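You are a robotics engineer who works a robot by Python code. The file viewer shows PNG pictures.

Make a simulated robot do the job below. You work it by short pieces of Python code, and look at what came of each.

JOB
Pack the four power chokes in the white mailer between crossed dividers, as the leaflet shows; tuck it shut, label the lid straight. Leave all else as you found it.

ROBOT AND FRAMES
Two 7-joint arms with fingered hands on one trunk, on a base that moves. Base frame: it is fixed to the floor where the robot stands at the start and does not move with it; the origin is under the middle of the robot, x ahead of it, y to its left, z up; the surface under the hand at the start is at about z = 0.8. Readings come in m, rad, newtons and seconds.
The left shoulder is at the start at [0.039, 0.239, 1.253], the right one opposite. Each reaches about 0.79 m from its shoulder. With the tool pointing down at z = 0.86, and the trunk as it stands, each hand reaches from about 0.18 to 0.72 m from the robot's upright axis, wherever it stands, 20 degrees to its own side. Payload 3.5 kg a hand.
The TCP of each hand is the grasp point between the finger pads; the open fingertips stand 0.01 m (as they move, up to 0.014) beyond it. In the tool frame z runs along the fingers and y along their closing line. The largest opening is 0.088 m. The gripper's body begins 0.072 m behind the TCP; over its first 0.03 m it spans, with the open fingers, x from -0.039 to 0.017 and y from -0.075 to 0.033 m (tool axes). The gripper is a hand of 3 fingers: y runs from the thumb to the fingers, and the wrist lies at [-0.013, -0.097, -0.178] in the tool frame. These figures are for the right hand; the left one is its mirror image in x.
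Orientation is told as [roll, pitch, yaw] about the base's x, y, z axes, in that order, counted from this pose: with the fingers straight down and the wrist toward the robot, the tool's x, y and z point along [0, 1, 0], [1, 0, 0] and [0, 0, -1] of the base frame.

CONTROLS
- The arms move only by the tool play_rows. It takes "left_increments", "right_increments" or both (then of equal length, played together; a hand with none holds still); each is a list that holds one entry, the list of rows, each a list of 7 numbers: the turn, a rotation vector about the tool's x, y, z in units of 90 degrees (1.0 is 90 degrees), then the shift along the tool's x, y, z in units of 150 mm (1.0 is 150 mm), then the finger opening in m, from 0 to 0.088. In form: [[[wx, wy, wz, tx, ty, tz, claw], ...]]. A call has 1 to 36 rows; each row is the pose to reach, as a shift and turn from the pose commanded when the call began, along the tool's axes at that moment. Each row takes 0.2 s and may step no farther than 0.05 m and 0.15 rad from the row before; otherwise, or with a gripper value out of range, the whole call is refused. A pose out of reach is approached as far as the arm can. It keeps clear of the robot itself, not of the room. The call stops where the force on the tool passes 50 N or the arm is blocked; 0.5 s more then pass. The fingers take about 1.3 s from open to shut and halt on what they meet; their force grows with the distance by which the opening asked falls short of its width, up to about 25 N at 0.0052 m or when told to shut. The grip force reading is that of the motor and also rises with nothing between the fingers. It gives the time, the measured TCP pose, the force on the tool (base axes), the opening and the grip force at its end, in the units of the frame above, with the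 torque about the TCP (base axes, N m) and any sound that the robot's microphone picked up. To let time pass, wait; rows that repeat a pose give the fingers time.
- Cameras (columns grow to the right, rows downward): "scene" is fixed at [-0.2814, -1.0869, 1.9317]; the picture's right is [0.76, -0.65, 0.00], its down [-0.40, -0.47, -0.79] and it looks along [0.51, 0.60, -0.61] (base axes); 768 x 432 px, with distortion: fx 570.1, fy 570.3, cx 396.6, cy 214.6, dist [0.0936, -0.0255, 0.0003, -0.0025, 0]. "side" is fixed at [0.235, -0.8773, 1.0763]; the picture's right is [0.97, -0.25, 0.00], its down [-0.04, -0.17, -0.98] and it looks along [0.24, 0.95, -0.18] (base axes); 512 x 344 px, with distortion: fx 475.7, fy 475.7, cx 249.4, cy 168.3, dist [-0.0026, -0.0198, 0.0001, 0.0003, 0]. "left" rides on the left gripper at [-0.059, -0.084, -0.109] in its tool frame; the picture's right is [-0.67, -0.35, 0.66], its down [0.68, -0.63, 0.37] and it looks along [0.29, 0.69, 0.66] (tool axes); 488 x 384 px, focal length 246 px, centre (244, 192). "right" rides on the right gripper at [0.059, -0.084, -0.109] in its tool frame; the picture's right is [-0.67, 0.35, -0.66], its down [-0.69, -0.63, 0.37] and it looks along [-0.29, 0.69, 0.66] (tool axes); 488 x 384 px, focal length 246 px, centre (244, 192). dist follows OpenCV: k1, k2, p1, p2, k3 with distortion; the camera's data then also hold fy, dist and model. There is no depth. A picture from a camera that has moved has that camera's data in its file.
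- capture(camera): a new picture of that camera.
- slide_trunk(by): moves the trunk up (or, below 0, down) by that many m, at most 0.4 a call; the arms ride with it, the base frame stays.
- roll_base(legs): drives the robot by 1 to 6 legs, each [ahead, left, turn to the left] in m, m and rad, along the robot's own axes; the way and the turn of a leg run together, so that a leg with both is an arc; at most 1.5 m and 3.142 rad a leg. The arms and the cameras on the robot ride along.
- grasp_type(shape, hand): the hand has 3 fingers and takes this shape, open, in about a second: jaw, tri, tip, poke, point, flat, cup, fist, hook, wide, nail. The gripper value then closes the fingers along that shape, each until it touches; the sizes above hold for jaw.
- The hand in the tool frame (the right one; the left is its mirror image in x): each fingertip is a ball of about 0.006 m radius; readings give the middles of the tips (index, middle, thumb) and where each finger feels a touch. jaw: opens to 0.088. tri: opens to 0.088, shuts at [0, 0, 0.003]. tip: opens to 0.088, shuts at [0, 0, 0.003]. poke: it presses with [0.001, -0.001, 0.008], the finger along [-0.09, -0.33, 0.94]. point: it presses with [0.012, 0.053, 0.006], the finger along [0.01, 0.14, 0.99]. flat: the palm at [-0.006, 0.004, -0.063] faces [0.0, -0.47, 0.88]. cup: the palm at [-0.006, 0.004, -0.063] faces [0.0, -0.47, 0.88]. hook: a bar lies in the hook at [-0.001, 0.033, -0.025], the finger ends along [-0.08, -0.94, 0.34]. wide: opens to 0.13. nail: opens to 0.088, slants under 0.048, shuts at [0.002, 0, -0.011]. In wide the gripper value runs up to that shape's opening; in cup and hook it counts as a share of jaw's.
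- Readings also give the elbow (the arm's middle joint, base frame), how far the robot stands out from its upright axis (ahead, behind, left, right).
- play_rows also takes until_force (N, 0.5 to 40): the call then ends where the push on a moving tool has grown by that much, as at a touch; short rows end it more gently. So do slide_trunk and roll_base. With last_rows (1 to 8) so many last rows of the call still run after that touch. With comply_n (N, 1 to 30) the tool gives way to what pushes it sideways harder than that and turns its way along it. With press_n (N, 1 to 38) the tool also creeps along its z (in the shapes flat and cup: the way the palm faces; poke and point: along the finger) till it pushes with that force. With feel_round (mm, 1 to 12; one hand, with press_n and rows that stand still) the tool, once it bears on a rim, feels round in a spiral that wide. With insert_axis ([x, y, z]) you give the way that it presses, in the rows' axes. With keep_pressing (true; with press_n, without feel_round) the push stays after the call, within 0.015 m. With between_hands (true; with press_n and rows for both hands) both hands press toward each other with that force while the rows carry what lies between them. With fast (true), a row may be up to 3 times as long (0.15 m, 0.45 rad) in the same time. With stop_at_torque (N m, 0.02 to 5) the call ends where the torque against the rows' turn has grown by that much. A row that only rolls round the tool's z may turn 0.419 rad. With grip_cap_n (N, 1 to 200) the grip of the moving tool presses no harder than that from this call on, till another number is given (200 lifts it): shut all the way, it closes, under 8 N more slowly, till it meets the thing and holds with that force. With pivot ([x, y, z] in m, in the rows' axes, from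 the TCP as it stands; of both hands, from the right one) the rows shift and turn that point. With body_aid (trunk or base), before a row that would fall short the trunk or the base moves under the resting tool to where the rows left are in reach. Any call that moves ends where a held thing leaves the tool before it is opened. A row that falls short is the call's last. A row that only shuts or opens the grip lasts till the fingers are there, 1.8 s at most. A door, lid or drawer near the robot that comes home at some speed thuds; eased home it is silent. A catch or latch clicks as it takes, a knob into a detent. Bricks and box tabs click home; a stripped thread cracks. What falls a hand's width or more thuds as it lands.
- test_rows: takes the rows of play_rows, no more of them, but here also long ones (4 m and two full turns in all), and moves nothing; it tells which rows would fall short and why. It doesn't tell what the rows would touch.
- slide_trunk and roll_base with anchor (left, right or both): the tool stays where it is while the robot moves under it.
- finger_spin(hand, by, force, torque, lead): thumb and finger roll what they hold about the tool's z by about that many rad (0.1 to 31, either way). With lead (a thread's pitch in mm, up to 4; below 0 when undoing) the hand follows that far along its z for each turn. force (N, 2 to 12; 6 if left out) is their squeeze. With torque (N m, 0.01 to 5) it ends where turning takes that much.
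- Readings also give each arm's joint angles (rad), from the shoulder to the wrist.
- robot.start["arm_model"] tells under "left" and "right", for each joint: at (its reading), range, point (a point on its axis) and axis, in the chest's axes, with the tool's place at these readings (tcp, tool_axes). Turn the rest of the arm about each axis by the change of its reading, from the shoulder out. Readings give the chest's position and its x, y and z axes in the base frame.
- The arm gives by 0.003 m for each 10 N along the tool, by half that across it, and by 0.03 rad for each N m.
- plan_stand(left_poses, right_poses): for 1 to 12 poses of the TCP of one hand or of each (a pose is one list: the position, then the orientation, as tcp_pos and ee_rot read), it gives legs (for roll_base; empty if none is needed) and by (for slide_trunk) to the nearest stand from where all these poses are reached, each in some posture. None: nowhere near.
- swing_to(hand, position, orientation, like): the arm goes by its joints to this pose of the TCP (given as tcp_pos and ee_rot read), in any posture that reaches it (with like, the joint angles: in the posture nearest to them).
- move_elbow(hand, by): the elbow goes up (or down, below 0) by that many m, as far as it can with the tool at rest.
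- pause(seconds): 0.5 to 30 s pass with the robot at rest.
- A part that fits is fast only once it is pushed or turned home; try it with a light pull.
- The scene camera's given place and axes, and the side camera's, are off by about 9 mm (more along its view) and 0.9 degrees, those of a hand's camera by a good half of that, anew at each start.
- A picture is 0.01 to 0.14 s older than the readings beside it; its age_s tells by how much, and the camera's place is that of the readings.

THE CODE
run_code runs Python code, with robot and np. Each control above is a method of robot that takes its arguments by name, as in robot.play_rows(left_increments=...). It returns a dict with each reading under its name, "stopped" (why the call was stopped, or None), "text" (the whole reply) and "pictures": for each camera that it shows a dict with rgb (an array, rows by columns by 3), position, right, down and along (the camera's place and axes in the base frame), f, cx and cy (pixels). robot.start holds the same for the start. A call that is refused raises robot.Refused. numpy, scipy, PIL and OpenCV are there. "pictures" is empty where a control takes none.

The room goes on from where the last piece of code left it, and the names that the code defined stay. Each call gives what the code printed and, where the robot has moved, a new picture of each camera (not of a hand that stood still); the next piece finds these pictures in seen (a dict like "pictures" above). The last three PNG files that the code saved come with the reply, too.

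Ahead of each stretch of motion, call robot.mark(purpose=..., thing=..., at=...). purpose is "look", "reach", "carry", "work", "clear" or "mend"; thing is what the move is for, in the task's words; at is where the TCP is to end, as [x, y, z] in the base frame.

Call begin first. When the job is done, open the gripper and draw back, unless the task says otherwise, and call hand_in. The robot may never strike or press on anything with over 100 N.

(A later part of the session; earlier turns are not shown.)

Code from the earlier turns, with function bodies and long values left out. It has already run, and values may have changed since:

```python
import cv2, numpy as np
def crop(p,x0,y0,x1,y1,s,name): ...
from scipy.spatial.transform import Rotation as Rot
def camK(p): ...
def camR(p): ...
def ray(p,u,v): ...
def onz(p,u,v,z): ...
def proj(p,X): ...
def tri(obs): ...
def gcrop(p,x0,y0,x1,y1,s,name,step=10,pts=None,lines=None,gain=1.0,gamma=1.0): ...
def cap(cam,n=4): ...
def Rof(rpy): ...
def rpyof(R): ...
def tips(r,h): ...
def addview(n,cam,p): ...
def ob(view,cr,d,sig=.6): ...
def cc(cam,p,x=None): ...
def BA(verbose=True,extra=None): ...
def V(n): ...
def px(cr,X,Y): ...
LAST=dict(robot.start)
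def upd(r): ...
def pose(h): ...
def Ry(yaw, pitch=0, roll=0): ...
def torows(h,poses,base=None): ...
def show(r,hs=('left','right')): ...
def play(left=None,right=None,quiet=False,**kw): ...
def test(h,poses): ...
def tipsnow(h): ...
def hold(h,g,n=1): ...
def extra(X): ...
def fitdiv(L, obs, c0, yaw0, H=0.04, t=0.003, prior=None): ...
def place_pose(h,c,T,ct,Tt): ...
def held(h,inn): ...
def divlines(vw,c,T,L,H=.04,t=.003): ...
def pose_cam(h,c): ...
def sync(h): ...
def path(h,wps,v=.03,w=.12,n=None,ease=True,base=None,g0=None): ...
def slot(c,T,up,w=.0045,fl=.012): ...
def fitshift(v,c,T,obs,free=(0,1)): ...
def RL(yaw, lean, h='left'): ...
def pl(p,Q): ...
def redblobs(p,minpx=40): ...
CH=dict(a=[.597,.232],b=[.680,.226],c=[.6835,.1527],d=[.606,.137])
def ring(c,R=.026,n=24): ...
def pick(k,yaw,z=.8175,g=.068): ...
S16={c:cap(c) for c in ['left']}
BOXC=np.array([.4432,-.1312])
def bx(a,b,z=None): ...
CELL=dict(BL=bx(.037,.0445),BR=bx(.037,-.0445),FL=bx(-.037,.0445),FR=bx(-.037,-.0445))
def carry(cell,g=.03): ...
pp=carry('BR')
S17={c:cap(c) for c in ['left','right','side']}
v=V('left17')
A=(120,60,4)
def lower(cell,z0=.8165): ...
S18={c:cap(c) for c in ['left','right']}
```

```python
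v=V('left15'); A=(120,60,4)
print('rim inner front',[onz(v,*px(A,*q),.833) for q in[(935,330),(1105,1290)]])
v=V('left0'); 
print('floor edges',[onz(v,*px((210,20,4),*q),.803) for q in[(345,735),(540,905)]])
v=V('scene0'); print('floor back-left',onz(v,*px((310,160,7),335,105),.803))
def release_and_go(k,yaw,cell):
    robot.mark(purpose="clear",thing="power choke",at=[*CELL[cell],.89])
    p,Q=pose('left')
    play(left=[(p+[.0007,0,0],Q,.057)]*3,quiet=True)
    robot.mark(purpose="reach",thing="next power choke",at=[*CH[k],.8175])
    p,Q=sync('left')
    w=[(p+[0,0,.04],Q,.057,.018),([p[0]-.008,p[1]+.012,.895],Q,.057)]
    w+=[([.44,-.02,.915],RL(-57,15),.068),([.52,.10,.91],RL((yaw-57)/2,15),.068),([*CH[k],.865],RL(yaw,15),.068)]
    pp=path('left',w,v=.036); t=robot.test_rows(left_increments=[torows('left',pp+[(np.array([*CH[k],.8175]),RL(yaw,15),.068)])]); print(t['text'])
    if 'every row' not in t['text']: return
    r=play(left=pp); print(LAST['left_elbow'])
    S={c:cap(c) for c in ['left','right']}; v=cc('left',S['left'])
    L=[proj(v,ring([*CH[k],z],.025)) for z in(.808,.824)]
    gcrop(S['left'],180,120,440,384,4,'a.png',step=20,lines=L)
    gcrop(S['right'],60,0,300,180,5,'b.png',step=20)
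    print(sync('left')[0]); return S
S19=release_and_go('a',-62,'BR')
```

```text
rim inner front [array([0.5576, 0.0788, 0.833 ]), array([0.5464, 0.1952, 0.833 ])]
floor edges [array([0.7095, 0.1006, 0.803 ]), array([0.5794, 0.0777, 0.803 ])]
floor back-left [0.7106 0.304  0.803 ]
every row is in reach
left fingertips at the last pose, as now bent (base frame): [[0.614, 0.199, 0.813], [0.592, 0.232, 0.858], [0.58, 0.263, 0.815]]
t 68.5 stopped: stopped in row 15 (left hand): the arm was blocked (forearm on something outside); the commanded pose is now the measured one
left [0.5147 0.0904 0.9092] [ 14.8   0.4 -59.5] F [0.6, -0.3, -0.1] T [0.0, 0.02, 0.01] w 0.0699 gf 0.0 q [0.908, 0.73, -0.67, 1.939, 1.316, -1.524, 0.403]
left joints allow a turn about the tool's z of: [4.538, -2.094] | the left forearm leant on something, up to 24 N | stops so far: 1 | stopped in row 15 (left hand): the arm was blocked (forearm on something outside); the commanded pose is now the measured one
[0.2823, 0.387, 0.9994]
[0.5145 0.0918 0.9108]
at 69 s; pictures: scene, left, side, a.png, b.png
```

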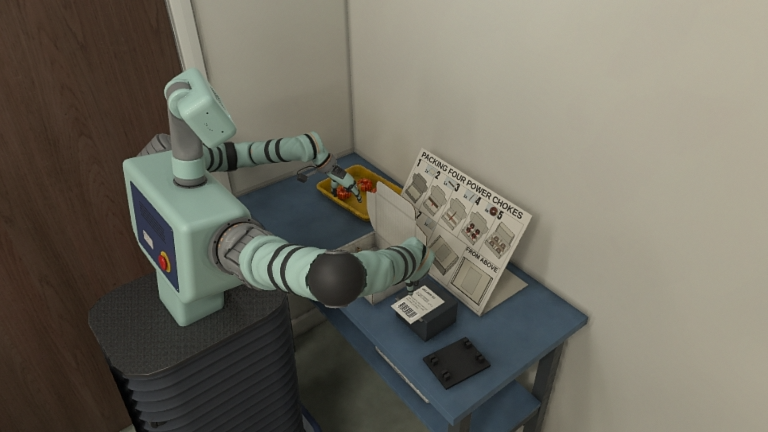

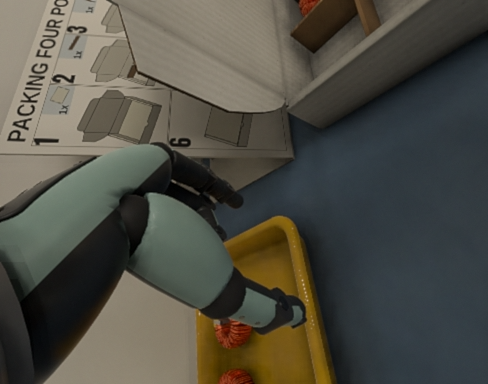

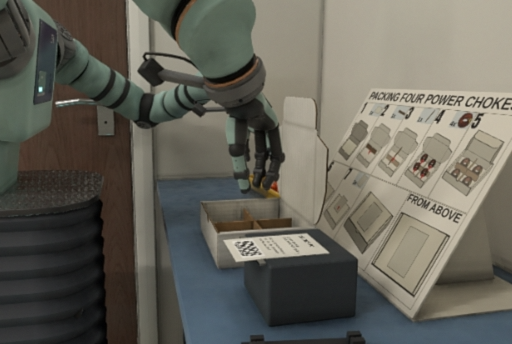

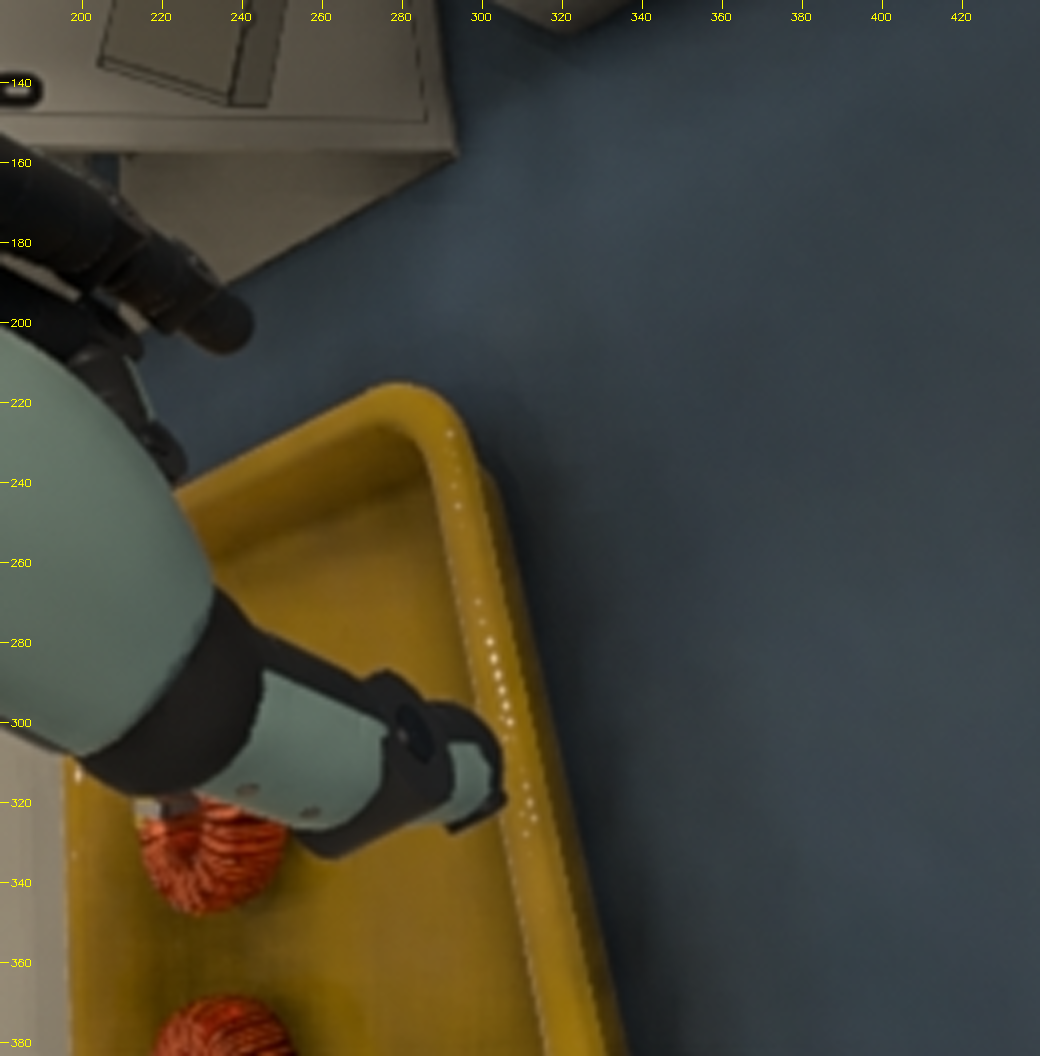

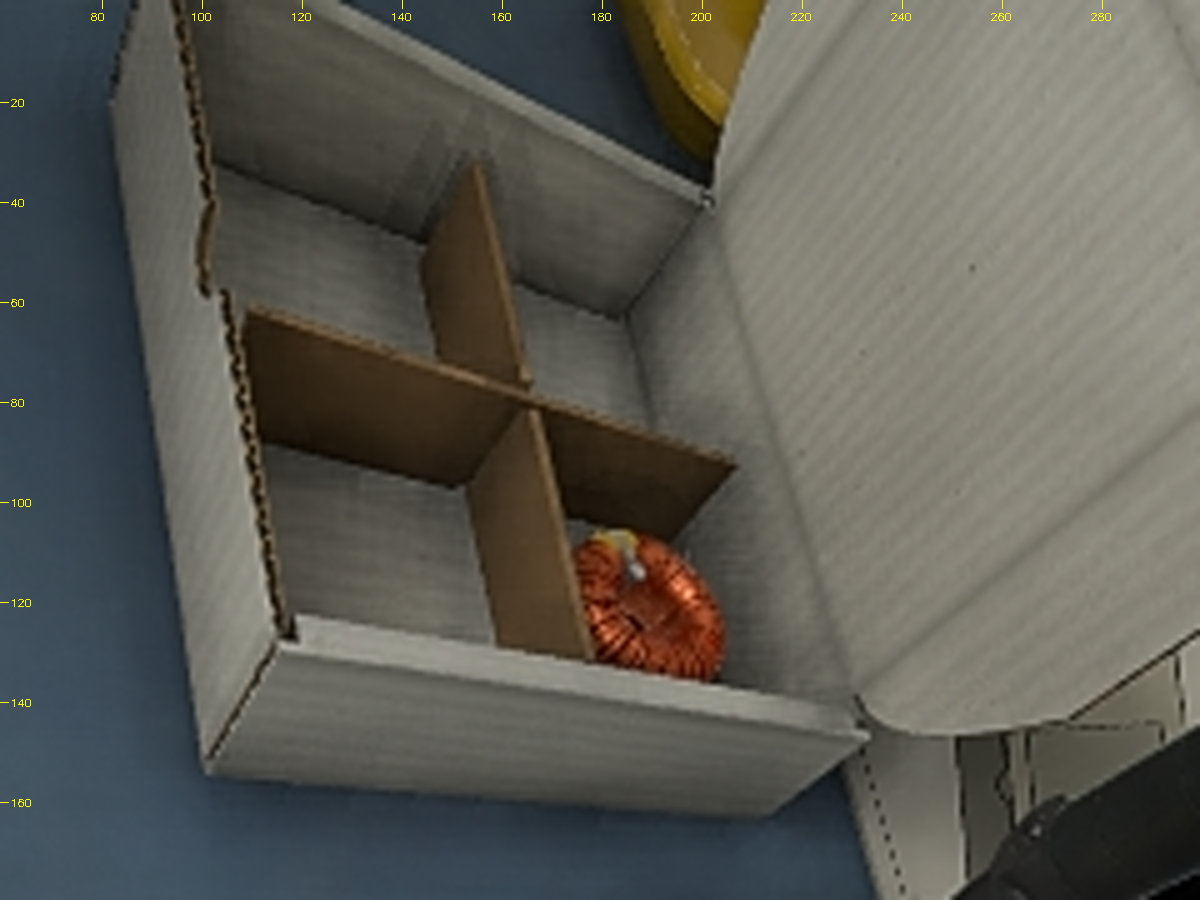

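```python
AM=robot.start['arm_model']
def chest():
    C=np.array(LAST['chest axes']).T; U,_,Vt=np.linalg.svd(C); return np.array(LAST['chest position']),U@Vt
def fk(h,q,ch=None):
    m=AM[h]; R=np.eye(3); t=np.zeros(3); pts=[];axs=[]
    for i in range(7):
        a=np.array(m['axis'][i]); a=a/np.linalg.norm(a); p=np.array(m['point'][i])
        pts.append(R@p+t); axs.append(R@a)
        Ri=Rot.from_rotvec(a*(q[i]-m['at'][i])).as_matrix(); t=R@(p-Ri@p)+t; R=R@Ri
    cp,C=ch or chest(); T=np.array(m['tool_axes']).T; U,_,Vt=np.linalg.svd(T); T=U@Vt
    return cp+C@(R@np.array(m['tcp'])+t),C@R@T,cp+np.array(pts)@C.T,np.array(axs)@C.T
def jac(h,q,ch=None):
    p,Q,P,Ax=fk(h,q,ch); return np.vstack([np.cross(Ax,p-P).T,Ax.T]),p,Q,P
def ikstep(h,q,pt,Qt,it=6,W=None,ch=None):
    q=np.array(q,float); lo,hi=np.array(AM[h]['range']).T; W=np.ones(7) if W is None else W
    for _ in range(it):
        J,p,Q,P=jac(h,q,ch); e=np.r_[pt-p,Rot.from_matrix(Qt@Q.T).as_rotvec()]
        q=q+W*(J.T@np.linalg.solve((J*W)@J.T+1e-5*np.eye(6),e))
    return q
def simrows(h,q,poses,**k):
    out=[]
    for p,Q,g in poses:
        q=ikstep(h,q,np.array(p),Q,**k); out.append(q)
    return np.array(out)
q=LAST['left_joint angles']; p,Q,P,_=fk('left',q); print(p,P[3],LAST['left_elbow'])
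qs=[[0.848,-0.246,-0.073,2.002,0.927,-2.864,1.438],[0.805,0.408,-0.309,1.557,1.084,-1.583,0.072],[0.754,0.386,-0.342,1.461,1.004,-1.415,-0.047],[1.183,0.028,-0.974,1.41,0.92,-1.503,0.698],[1.115,0.01,-1.045,1.316,0.808,-1.335,0.635],[0.908,0.73,-0.67,1.939,1.316,-1.524,0.403]]
mids=[[([.57,.125,.935],RL(-32,10),0)],[],[([.604,.137,.862],RL(-50,15),0),([.515,.095,.905],RL(-52,15),0),([.44,-.02,.915],RL(-57,15),0),([.467,-.141,.90],RL(-60,15),0)],[],[([.478,-.177,.86],RL(-60,15),0),([.47,-.165,.895],RL(-60,15),0),([.44,-.02,.915],RL(-57,15),0)]]
for a,b,mi in zip(qs,qs[1:],mids):
    pa=fk('left',a); pb=fk('left',b)
    pp=path('left',mi+[(pb[0],pb[1],0)],v=.01,w=.04,base=pa[:2]); o=simrows('left',a,pp)
    print(o[-1],np.array(b),fk('left',o[-1])[2][3],pb[2][3])
gcrop(S19['left'],0,0,488,384,2,'a.png',step=20)
Sx=cap('scene'); gcrop(Sx,130,0,380,260,5,'b.png',step=20)
```

```text
[0.5128 0.0919 0.9133] [0.286  0.3878 1.0025] [0.2823, 0.387, 0.9994]
[ 0.7901  0.3526 -0.2465  1.556   1.0552 -1.6267  0.0384] [ 0.805  0.408 -0.309  1.557  1.084 -1.583  0.072] [0.2733 0.3032 0.9371] [0.2765 0.3163 0.9448]
[ 0.7526  0.3818 -0.3366  1.4609  1.0017 -1.4183 -0.05  ] [ 0.754  0.386 -0.342  1.461  1.004 -1.415 -0.047] [0.2638 0.312  0.9311] [0.2641 0.313  0.9317]
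[ 1.0376 -0.0937 -0.7879  1.4031  0.7897 -1.6022  0.5464] [ 1.183  0.028 -0.974  1.41   0.92  -1.503  0.698] [0.2899 0.1439 0.9654] [0.3219 0.1641 0.9991]
[ 1.1187  0.0122 -1.0497  1.3161  0.8107 -1.3326  0.6387] [ 1.115  0.01  -1.045  1.316  0.808 -1.335  0.635] [0.3096 0.1644 0.9808] [0.3089 0.1641 0.9799]
[ 0.8799  0.6936 -0.6248  1.9374  1.3135 -1.5703  0.3889] [ 0.908  0.73  -0.67   1.939  1.316 -1.524  0.403] [0.2828 0.3813 0.9919] [0.286  0.3878 1.0025]
at 69 s; pictures: a.png, b.png
```

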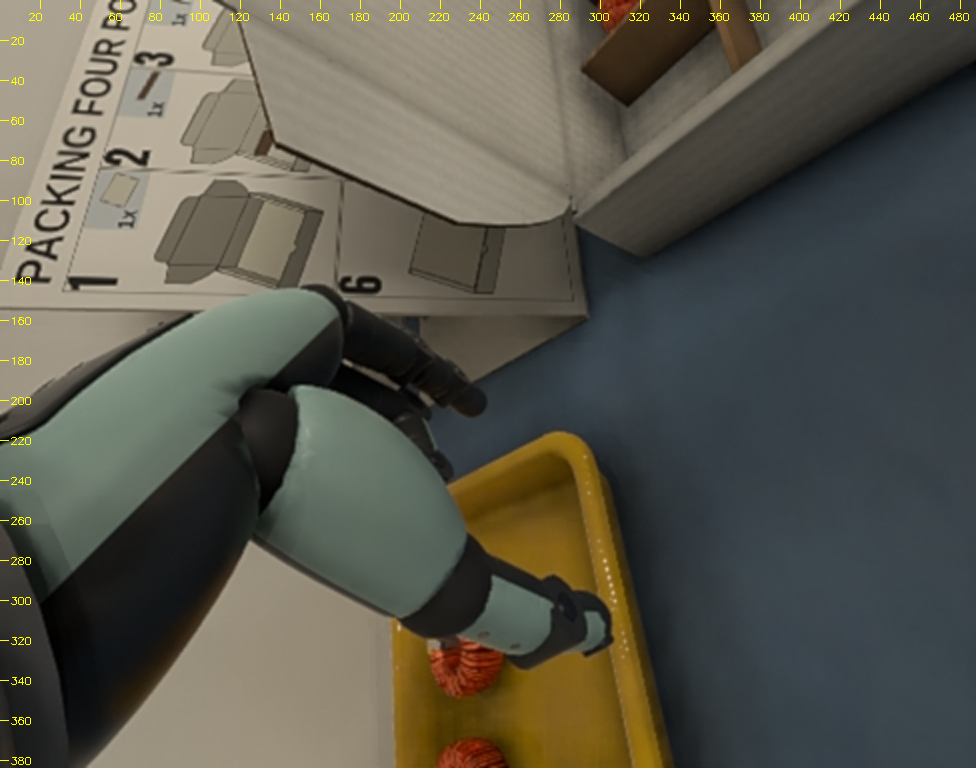

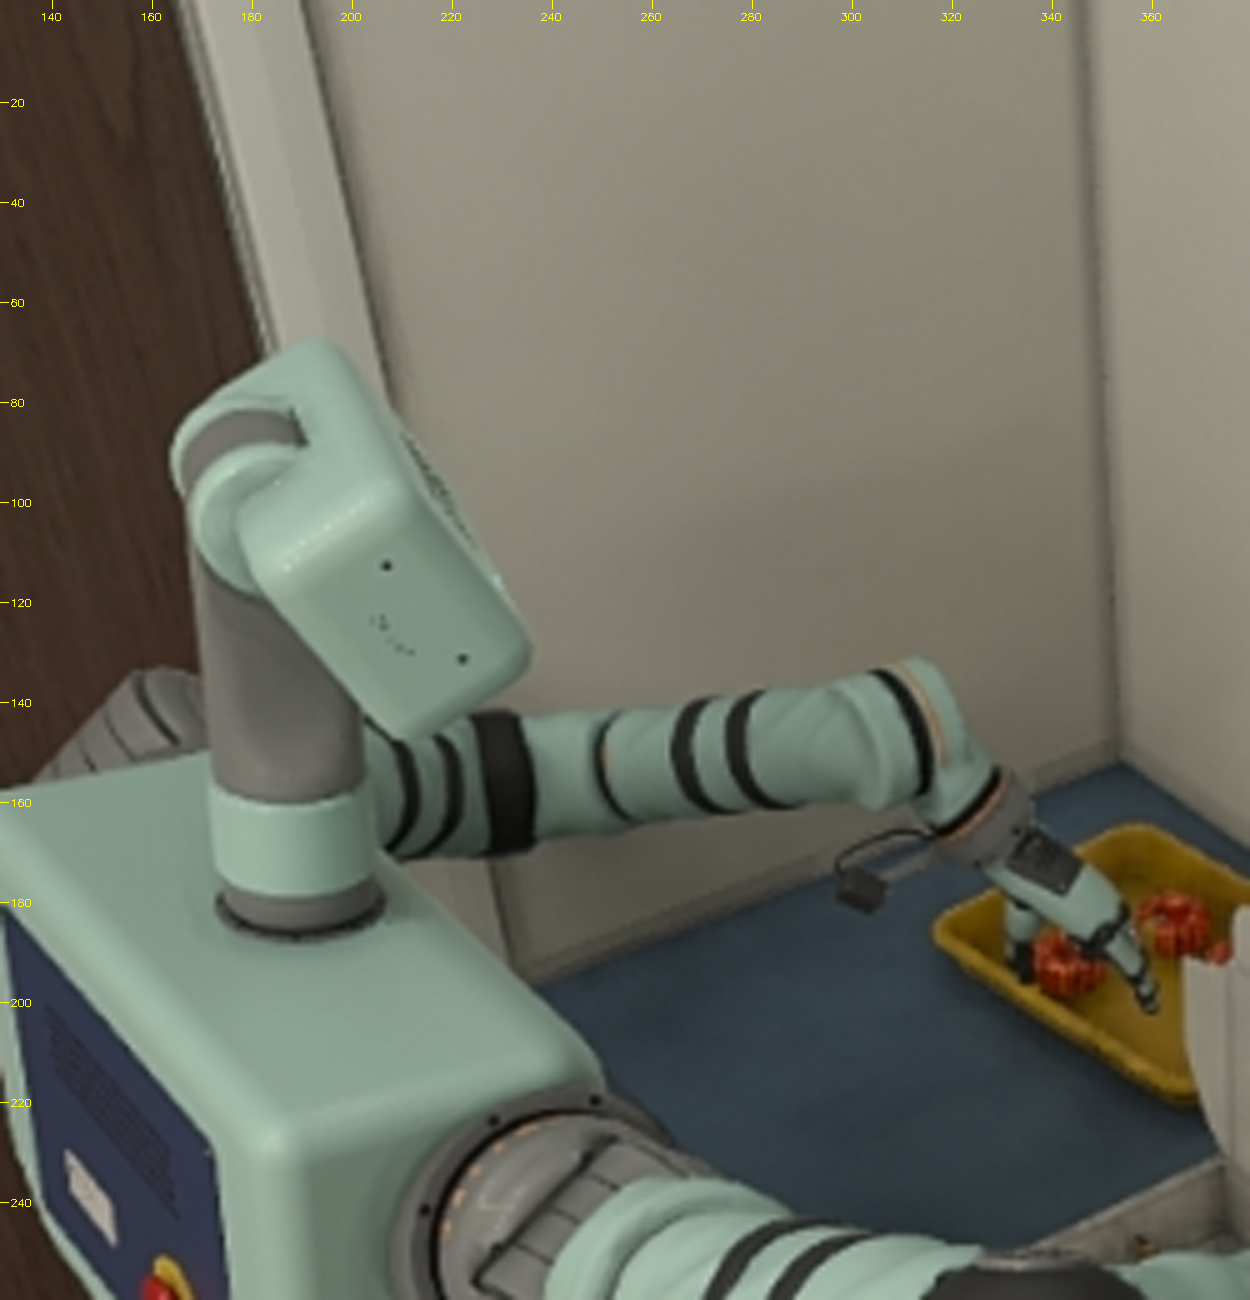

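```python
vs=V('side0')
def ony(v,u,w,y): o,d=ray(v,u,w); return o+d*(y-o[1])/d[1]
print('handle',ony(vs,57,104,.40),ony(vs,105,103,.44),'frame',ony(vs,131,150,.44),ony(vs,152,150,.44))
def swivel(h,q,ang,ch=None):
    q=np.array(q,float); p,Q,_,_=fk(h,q,ch)
    for i in range(int(abs(ang)/.02)):
        J=jac(h,q,ch)[0]; n=np.linalg.svd(J)[2][-1]
        dz=fk(h,q+1e-3*n,ch)[2][3][2]-fk(h,q,ch)[2][3][2]
        q=ikstep(h,q+.02*n*np.sign(dz)*np.sign(ang),p,Q,it=2,ch=ch)
    return q
def elb(h,qs,ch=None): return np.array([fk(h,q,ch)[2][3] for q in qs])
q0=np.array(LAST['left_joint angles']); cp,C=chest(); p0,Q0=fk('left',q0)[:2]
for dy in(0,-.1):
  ch=(cp+[0,dy,0],C)
  for sw in(0,-.5,-.9):
    q=swivel('left',q0,sw); e0=fk('left',q)[2][3]
    line=[]
    for k,yaw,cell in(('a',-45,'BL'),('c',-45,'FR'),('b',-40,'FL')):
        base=fk('left',q,ch)[:2]
        w=([([.44,-.02,.915],RL(-55,15),0),([.52,.10,.91],RL(yaw,15),0)] if k!='a' else [])+[([*CH[k],.87],RL(yaw,15),0),([*CH[k],.8175],RL(yaw,15),0),([*CH[k],.865],RL(yaw,15),0),([.515,.095,.905],RL(-50,15),0),([.44,-.02,.915],RL(-57,15),0),([*CELL[cell],.88],RL(-60,15),0),([*CELL[cell],.8175],RL(-60,15),0),([*CELL[cell],.89],RL(-60,15),0)]
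        o=simrows('left',q,path('left',w,v=.02,w=.08,base=base),ch=ch,it=3); E=elb('left',o,ch); q=o[-1]
        line.append((k,round(E[:,1].max(),3),round(E[:,2].min(),3),round(o[:,3].min(),2),round(o[:,1].min(),2),round(o[:,5].min(),2)))
    print(dy,sw,e0,line)
```

```text
handle [0.0702 0.4    1.018 ] [0.1851 0.44   1.0184] frame [0.248  0.44   0.8903] [0.3045 0.44   0.8887]
0 0 [0.286  0.3878 1.0025] [('a', np.float64(0.422), np.float64(0.958), np.float64(1.52), np.float64(0.25), np.float64(-1.82)), ('c', np.float64(0.379), np.float64(0.961), np.float64(0.98), np.float64(0.02), np.float64(-1.86)), ('b', np.float64(0.389), np.float64(0.939), np.float64(1.04), np.float64(0.03), np.float64(-1.89))]
0 -0.5 [0.2648 0.3368 0.9422] [('a', np.float64(0.372), np.float64(0.919), np.float64(1.51), np.float64(0.1), np.float64(-2.05)), ('c', np.float64(0.324), np.float64(0.916), np.float64(0.98), np.float64(-0.11), np.float64(-2.09)), ('b', np.float64(0.34), np.float64(0.9), np.float64(1.04), np.float64(-0.1), np.float64(-2.08))]
0 -0.9 [0.2467 0.2786 0.9087] [('a', np.float64(0.323), np.float64(0.888), np.float64(1.51), np.float64(-0.05), np.float64(-2.19)), ('c', np.float64(0.274), np.float64(0.887), np.float64(0.98), np.float64(-0.23), np.float64(-2.21)), ('b', np.float64(0.303), np.float64(0.88), np.float64(1.04), np.float64(-0.22), np.float64(-2.2))]
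-0.1 0 [0.286  0.3878 1.0025] [('a', np.float64(0.36), np.float64(0.947), np.float64(1.41), np.float64(0.5), np.float64(-1.69)), ('c', np.float64(0.348), np.float64(0.94), np.float64(0.96), np.float64(0.3), np.float64(-1.83)), ('b', np.float64(0.349), np.float64(0.933), np.float64(0.92), np.float64(0.31), np.float64(-1.85))]
-0.1 -0.5 [0.2648 0.3368 0.9422] [('a', np.float64(0.309), np.float64(0.903), np.float64(1.4), np.float64(0.32), np.float64(-1.97)), ('c', np.float64(0.287), np.float64(0.9), np.float64(0.96), np.float64(0.13), np.float64(-2.04)), ('b', np.float64(0.29), np.float64(0.886), np.float64(0.92), np.float64(0.14), np.float64(-2.06))]
-0.1 -0.9 [0.2467 0.2786 0.9087] [('a', np.float64(0.261), np.float64(0.88), np.float64(1.4), np.float64(0.12), np.float64(-2.21)), ('c', np.float64(0.22), np.float64(0.878), np.float64(0.96), np.float64(-0.04), np.float64(-2.24)), ('b', np.float64(0.238), np.float64(0.862), np.float64(0.92), np.float64(-0.03), np.float64(-2.25))]
at 69 s; pictures: none, as the robot has not moved
```

```python
robot.mark(purpose="mend",thing="left elbow, away from the door frame",at=[.515,.091,.91])
r=upd(robot.move_elbow(hand='left',by=-.085)); show(r,['left']); print(LAST['left_elbow'])
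def pred(h,poses):
    o=simrows(h,LAST[h+'_joint angles'],poses,it=3); E=elb(h,o); lo,hi=np.array(AM[h]['range']).T
    print('pred elbow y',E[:,1].min().round(3),E[:,1].max().round(3),'z min',E[:,2].min().round(3),'end',E[-1],'margin',np.minimum(o-lo,hi-o).min(0).round(2)); return E
sync('left')
pp=path('left',[([.575,.19,.90],RL(-48,15),.066),([*CH['a'],.865],RL(-45,15),.066,.02)],v=.035)
E=pred('left',pp+[(np.array([*CH['a'],.8175]),RL(-45,15),0)])
def look_choke(k):
    S={c:cap(c) for c in ['left']}; v=cc('left',S['left'])
    L=[proj(v,ring([*CH[k],z],.025)) for z in(.808,.824)]
    gcrop(S['left'],180,120,440,384,4,'a.png',step=20,lines=L); print(sync('left')[0]); return S
if E[:,1].max()<.345:
    robot.mark(purpose="reach",thing="power choke 2",at=[*CH['a'],.8175])
    r=play(left=pp); print(LAST['left_elbow']); S20=look_choke('a')
```

```text
t 69.6 stopped: None
left [0.5148 0.0905 0.9087] [ 14.4   0.2 -59.5] F [-0.5, 0.7, -0.1] T [0.02, 0.01, -0.01] w 0.0699 gf 0.0 q [0.714, 0.351, -0.3, 1.925, 1.257, -1.932, 0.255]
the left forearm leant on something, up to 5 N | stops so far: 1
[0.2567, 0.3047, 0.9221]
pred elbow y 0.31 0.345 z min 0.917 end [0.2341 0.3378 0.917 ] margin [1.79 0.76 2.28 0.62 1.61 0.95 2.77]
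t 71.4 stopped: None
left [0.5961 0.2324 0.8641] [ 15.   -0.3 -45.3] F [0.1, 0.0, 0.1] T [0.02, -0.01, 0.0] w 0.0671 gf 0.0 q [0.681, 0.475, -0.103, 1.6, 1.14, -1.627, -0.045]
left joints allow a turn about the tool's z of: [1.92, -2.094] | stops so far: 1
[0.2452, 0.3457, 0.9311]
[0.5969 0.2325 0.8656]
at 71 s; pictures: scene, left, side, a.png
```

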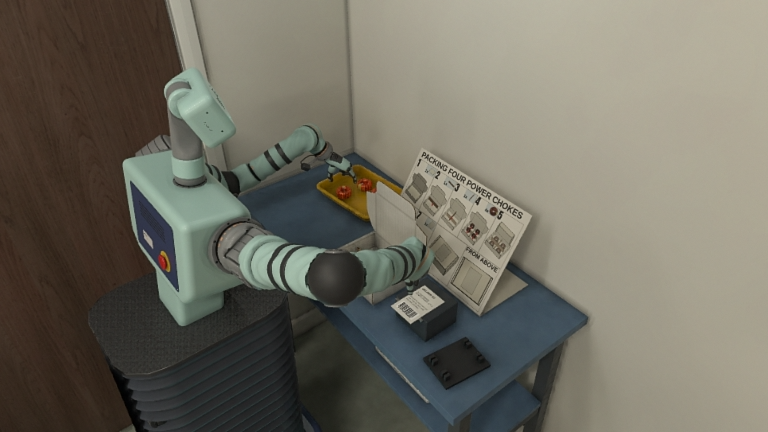

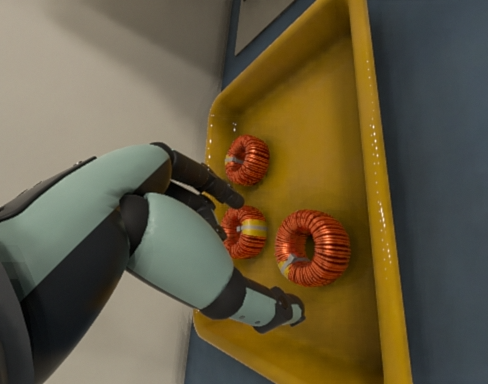

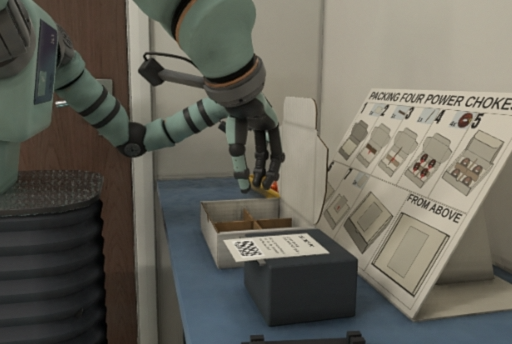

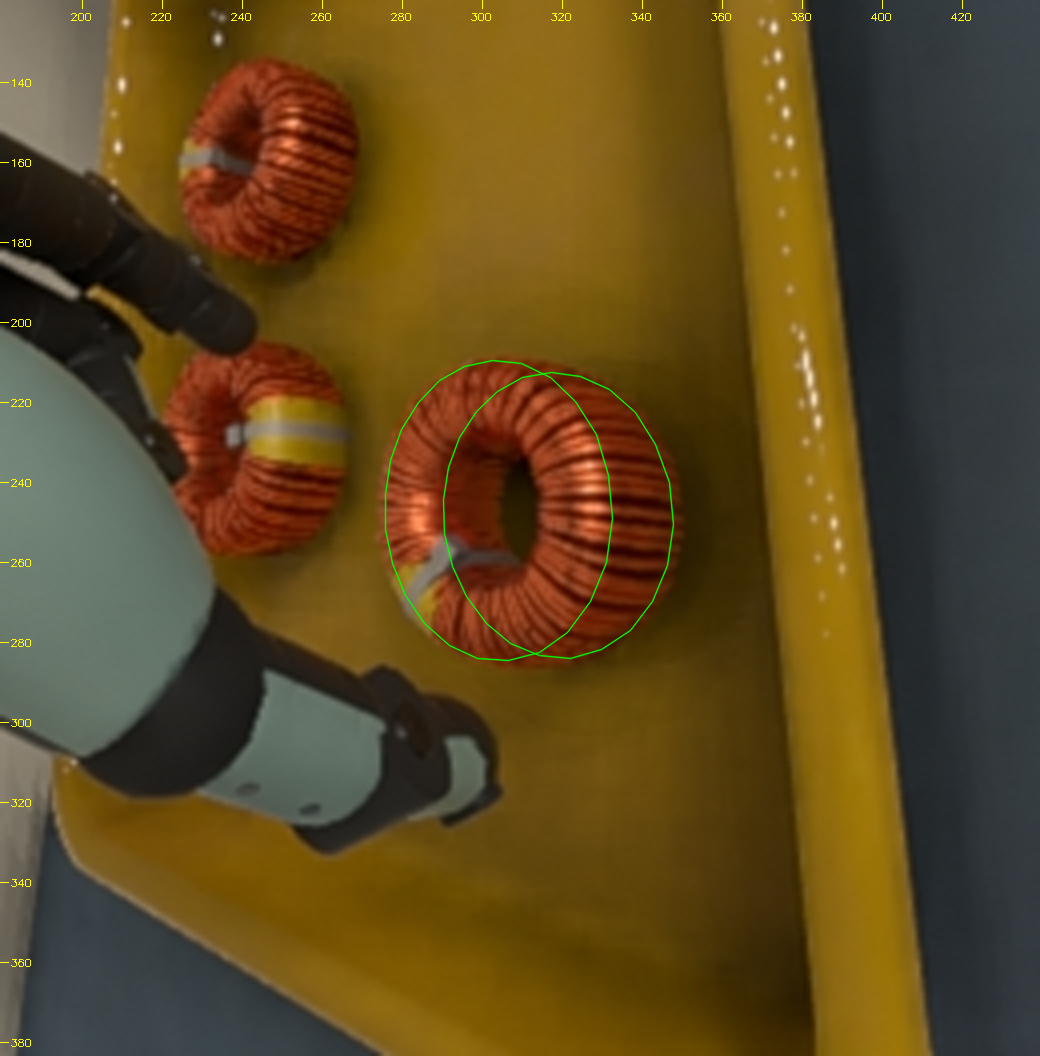

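```python
addview('left20','left',S20['left']); v=V('left20')
L=[proj(v,ring([*CH[k],z],.025)) for k in'bc' for z in(.808,.824)]
gcrop(S20['left'],200,120,300,270,7,'c.png',step=20,lines=L)
for k in('BL','BR'): CELL[k]=CELL[k]+[.0012,0]
def carry(cell,g=.03):
    p,Q=sync('left'); c=CELL[cell]; y0=np.degrees(rpyof(Q))[2]
    w=[(p+[0,0,.048],Q,g,.02),([.53,.105,.905],RL(min(y0,-48),15),g),([.448,-.015,.91],RL(-56,15),g)]
    if cell[1]=='R': w+=[([c[0],c[1]+.035,.90],RL(-60,15),g)]
    w+=[([*c,.875],RL(-60,15),g,.02)]
    return path('left',w,v=.034)
def cycle(k,yaw,cell,name):
    if not pick(k,yaw): return False
    if not(.040<LAST['left_grip_width']<.052 and LAST['left_finger_force']>10): return False
    robot.mark(purpose="carry",thing=name,at=[*CELL[cell],.818])
    pp=carry(cell); E=pred('left',pp)
    if E[:,1].max()>.365 or E[:,2].min()<.87: return False
    r=play(left=pp); print(LAST['left_elbow'])
    if r['stopped'] or 'short' in r['text'] or LAST['left_grip_width']<.038: return False
    return True
ok=cycle('a',-45,'BL','power choke 2')
S21={c:cap(c) for c in ['left','right']}
gcrop(S21['left'],120,60,488,384,3,'a.png',step=20)
gcrop(S21['right'],60,0,300,180,5,'b.png',step=20)
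```

```text
t 73.7 stopped: None
left [0.596  0.2305 0.8165] [ 15.   -0.2 -45.3] F [-0.1, -0.1, 0.3] T [0.01, 0.0, 0.01] w 0.0686 gf 0.1 q [0.627, 0.428, -0.113, 1.518, 1.045, -1.478, -0.168]
left joints allow a turn about the tool's z of: [1.745, -1.745] | stops so far: 1
t 75.0 stopped: None
left [0.5962 0.2304 0.8168] [ 15.   -0.3 -45.3] F [0.0, -0.6, 0.0] T [0.02, -0.03, 0.04] w 0.0453 gf 14.9 q [0.627, 0.428, -0.113, 1.52, 1.045, -1.478, -0.168]
left_mean force: [0.12, -0.03, 0.04] | left_touch: [[-0.0016, 0.024, 0.0029], -, [0.0001, -0.0271, 0.0035]] | right_mean force: [-0.13, -0.05, -0.07] | left joints allow a turn about the tool's z of: [1.745, -1.745] | stops so far: 1
[[-0.001, 0.0269, 0.0029], [0.0083, -0.003, -0.0439], [-0.0004, -0.0308, 0.0029]]
pred elbow y 0.198 0.345 z min 0.901 end [0.2665 0.1979 0.9242] margin [1.79 0.43 1.92 0.48 1.72 0.76 2.42]
t 78.9 stopped: None
left [ 0.4847 -0.0886  0.873 ] [ 15.2   0.3 -59.8] F [-1.3, 0.5, -1.4] T [-0.02, 0.03, -0.02] w 0.0444 gf 15.2 q [0.984, 0.199, -0.833, 1.689, 0.962, -1.644, 0.6]
left_touch: [[-0.0004, 0.0235, 0.0032], -, [-0.0005, -0.0267, 0.0028]] | left joints allow a turn about the tool's z of: [1.92, -1.047] | stops so far: 1
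[0.3021, 0.2305, 0.9577]
at 79 s; pictures: scene, left, side, c.png, a.png, b.png
```

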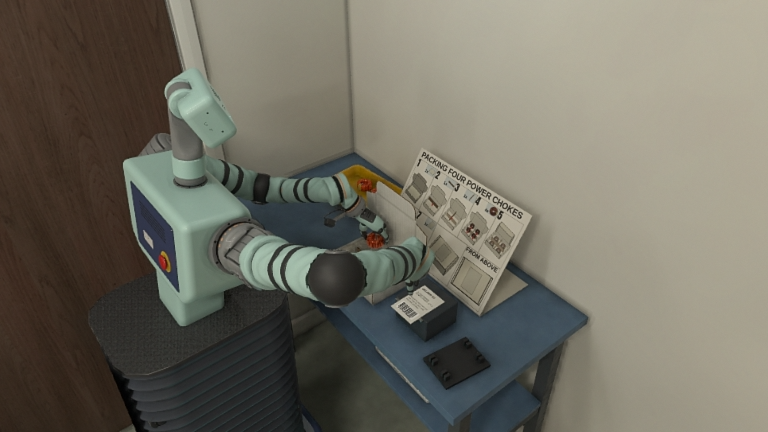

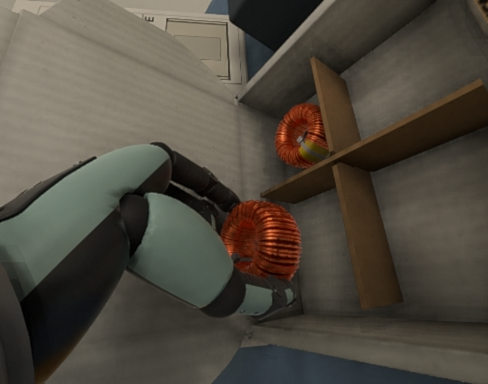

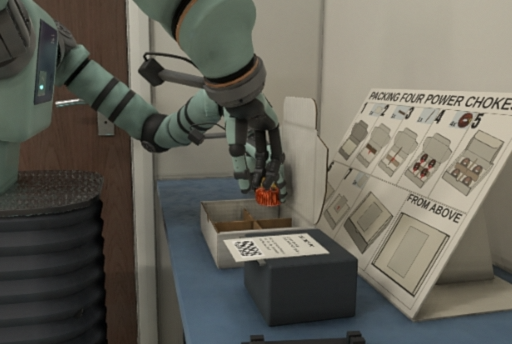

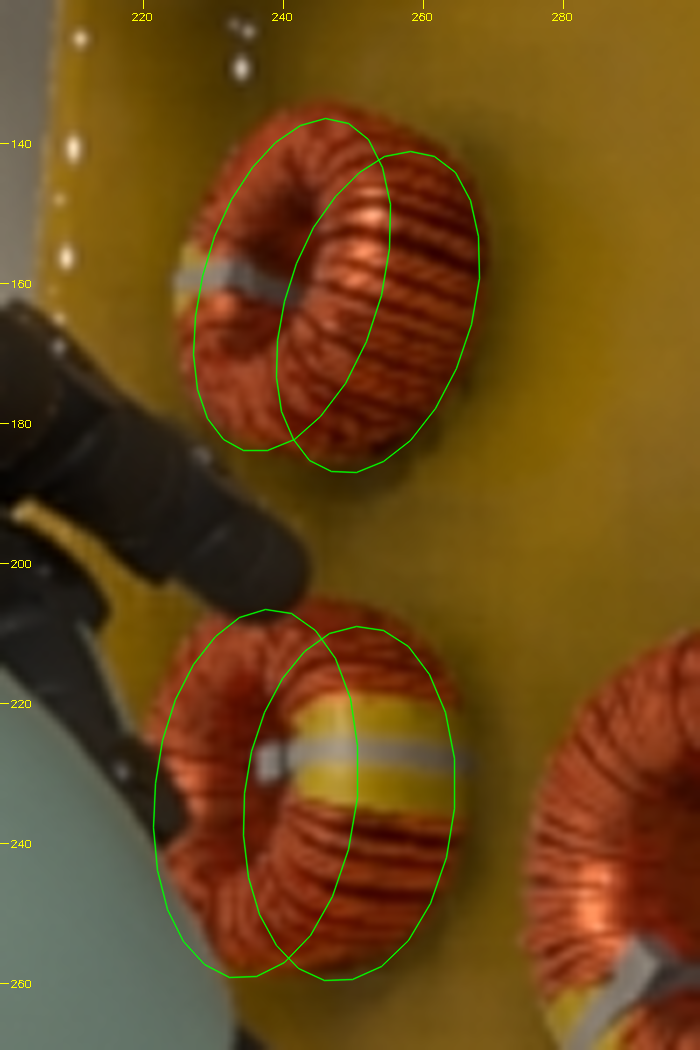

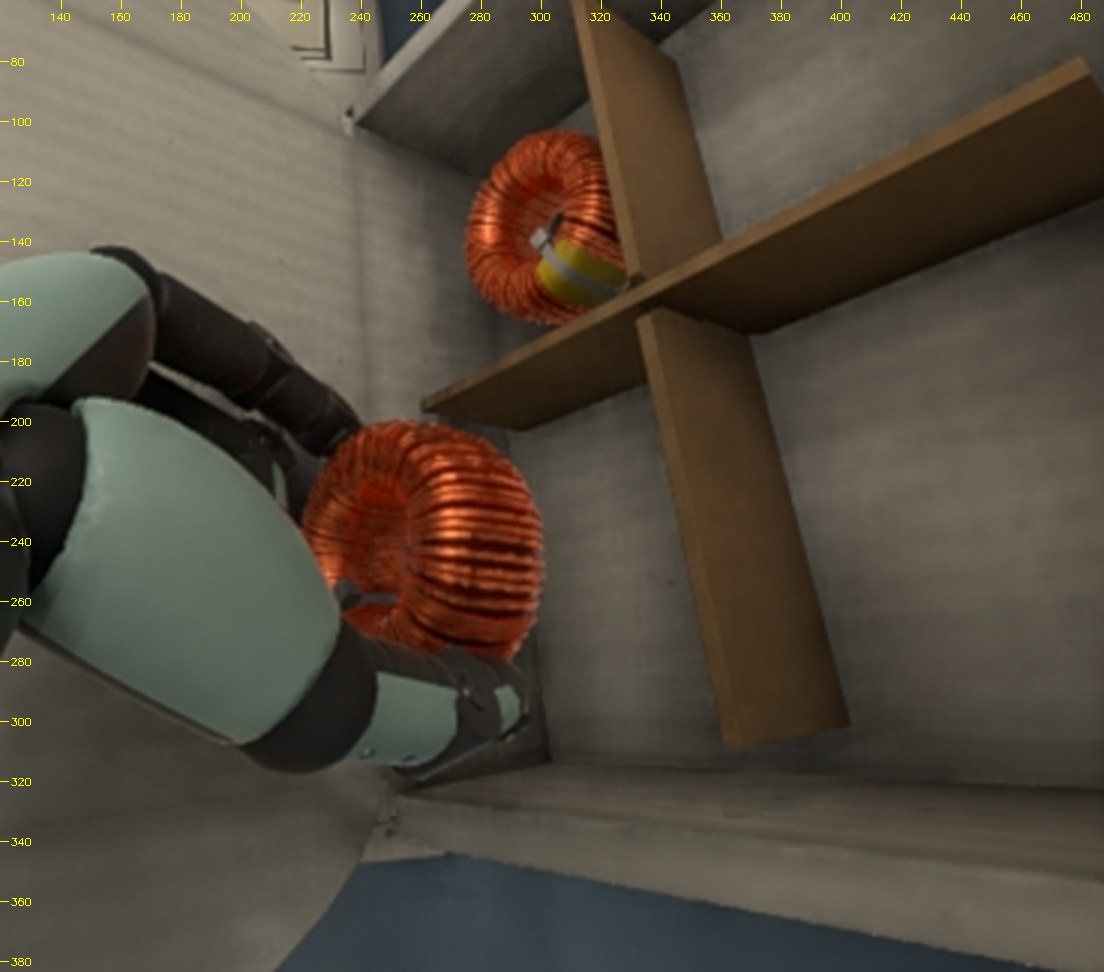

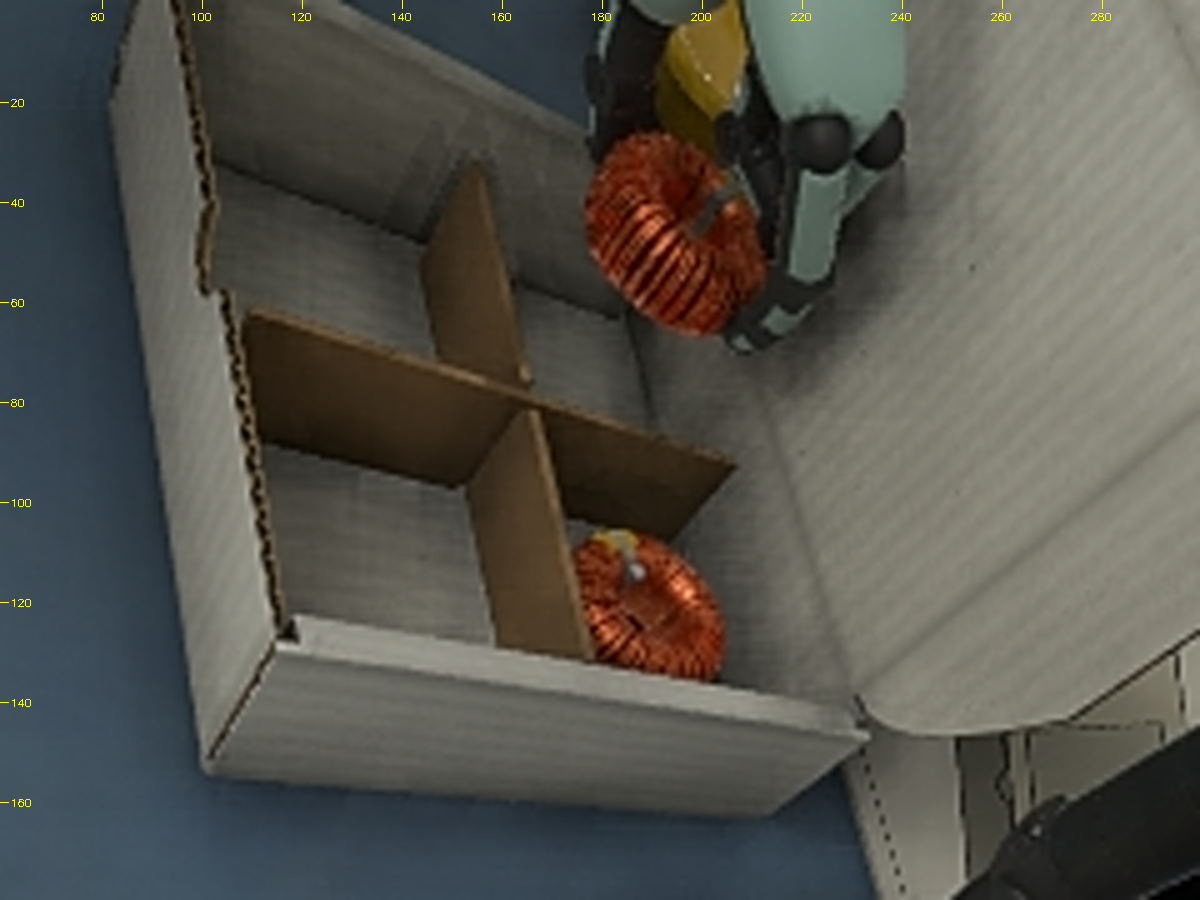

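```python
r=lower('BL'); print(sync('left')[0],LAST['left_elbow'])
CH['b']=[.680,.2245]; CH['c']=[.684,.1507]
def back_path(k,yaw):
    p,Q=sync('left')
    w=[(p+[0,0,.04],Q,.057,.018),([p[0]-.006,p[1]+.012,.893],Q,.057)]
    w+=[([.452,-.015,.905],RL(-50,15),.064),([.53,.085,.905],RL(yaw+8,15),.064),([CH[k][0]-.03,CH[k][1]-.025,.893],RL(yaw,15),.064),([*CH[k],.865],RL(yaw,15),.064,.025)]
    return path('left',w,v=.036)
for k in 'bc': pred('left',back_path(k,-47))
v=V('left20'); print('back rim',[onz(v,*q,.833) for q in[(209,125),(203,215),(196,305)]])
```

```text
t 82.5 stopped: stopped in row 15 (left hand): the force on the tool changed by as much as was asked; the commanded pose now lies on the row's line, as far along as the tool got
left [ 0.4823 -0.0875  0.8164] [ 15.   -0.4 -59.8] F [0.1, -0.5, -0.6] T [0.01, -0.05, 0.02] w 0.0434 gf 15.3 q [0.902, 0.202, -0.897, 1.609, 0.822, -1.443, 0.515]
left_touch: [[0.001, 0.0252, 0.0027], -, [0.0006, -0.0272, 0.0019]] | left joints allow a turn about the tool's z of: [1.745, -1.047] | stops so far: 1 | stopped in row 15 (left hand): the force on the tool changed by as much as was asked; the commanded pose now lies on the row's line, as far along as the tool got
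[ 0.4831 -0.0881  0.8189] [0.2843, 0.2411, 0.9385]
pred elbow y 0.235 0.362 z min 0.94 end [0.3132 0.346  1.0078] margin [1.97 0.6  1.67 0.48 1.59 0.89 2.11]
pred elbow y 0.235 0.337 z min 0.94 end [0.3287 0.3072 1.0103] margin [1.89 0.6  1.67 0.48 1.7  0.89 2.11]
back rim [array([0.75  , 0.0945, 0.833 ]), array([0.7351, 0.2094, 0.833 ]), array([0.7253, 0.3029, 0.833 ])]
at 82 s; pictures: scene, left, side
```

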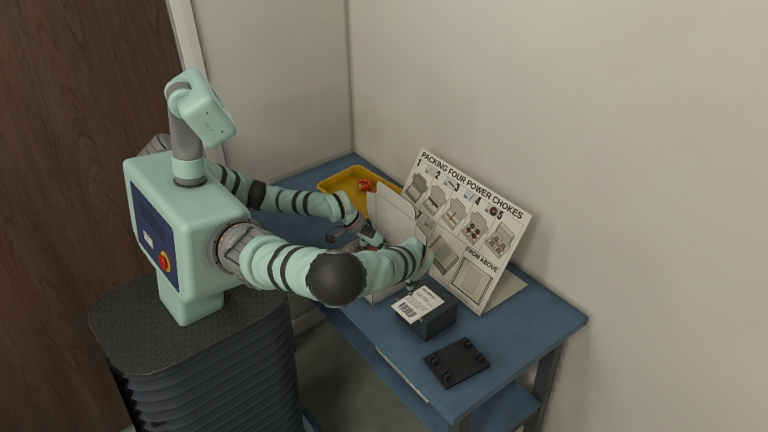

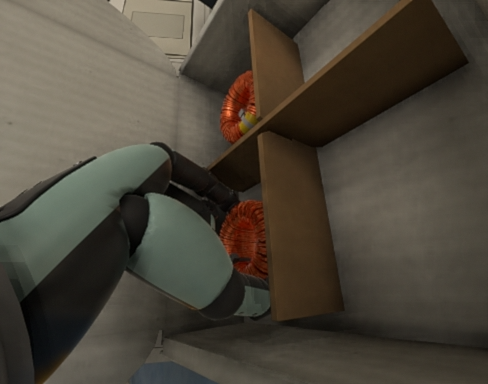

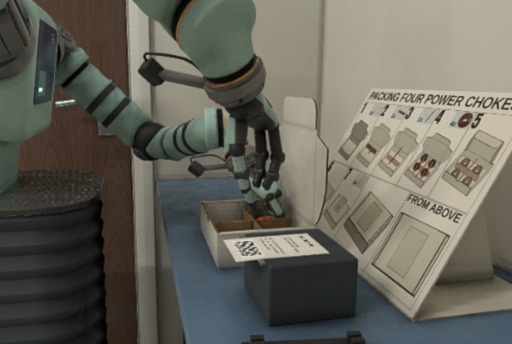

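```python
def back_path(k,yaw):
    p,Q=sync('left')
    w=[(p+[0,0,.04],Q,.057,.018),([p[0]-.006,p[1]+.012,.893],Q,.057)]
    w+=[([.448,-.012,.905],RL(-48,15),.064),([.515,.085,.905],RL(-36,15),.064),([CH[k][0]-.04,CH[k][1]-.018,.895],RL(yaw+4,15),.064),([*CH[k],.865],RL(yaw,15),.064,.025)]
    return path('left',w,v=.036)
def letgo(cell):
    robot.mark(purpose="clear",thing="power choke",at=[*CELL[cell],.89])
    p,Q=pose('left'); play(left=[(p,Q,.057)],quiet=True)
letgo('BL')
robot.mark(purpose="reach",thing="power choke 3",at=[*CH['c'],.8175])
pp=back_path('c',-47); E=pred('left',pp); t=test('left',pp+[(np.array([*CH['c'],.8175]),RL(-47,15),.064)])
if E[:,1].max()<.345 and 'every row' in t['text']:
    r=play(left=pp); print(LAST['left_elbow']); S22=look_choke('c')
    gcrop(cap('right'),60,0,300,180,5,'b.png',step=20)
```

```text
pred elbow y 0.235 0.34 z min 0.94 end [0.3287 0.3073 1.0104] margin [1.89 0.6  1.67 0.45 1.7  0.85 2.05]
every row is in reach
left fingertips at the last pose, as now bent (base frame): [[0.709, 0.126, 0.813], [0.681, 0.151, 0.858], [0.661, 0.178, 0.813]]
t 87.7 stopped: None
left [0.685  0.1489 0.8636] [ 15.2   0.5 -47.5] F [-0.5, -0.7, 0.4] T [0.02, -0.01, -0.03] w 0.0641 gf 0.0 q [1.087, 0.489, -0.546, 1.065, 1.187, -1.225, -0.098]
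left joints allow a turn about the tool's z of: [0.524, -1.92] | stops so far: 1
[0.3287, 0.312, 1.0193]
[0.6862 0.1519 0.8649]
at 88 s; pictures: scene, left, side, a.png, b.png
```

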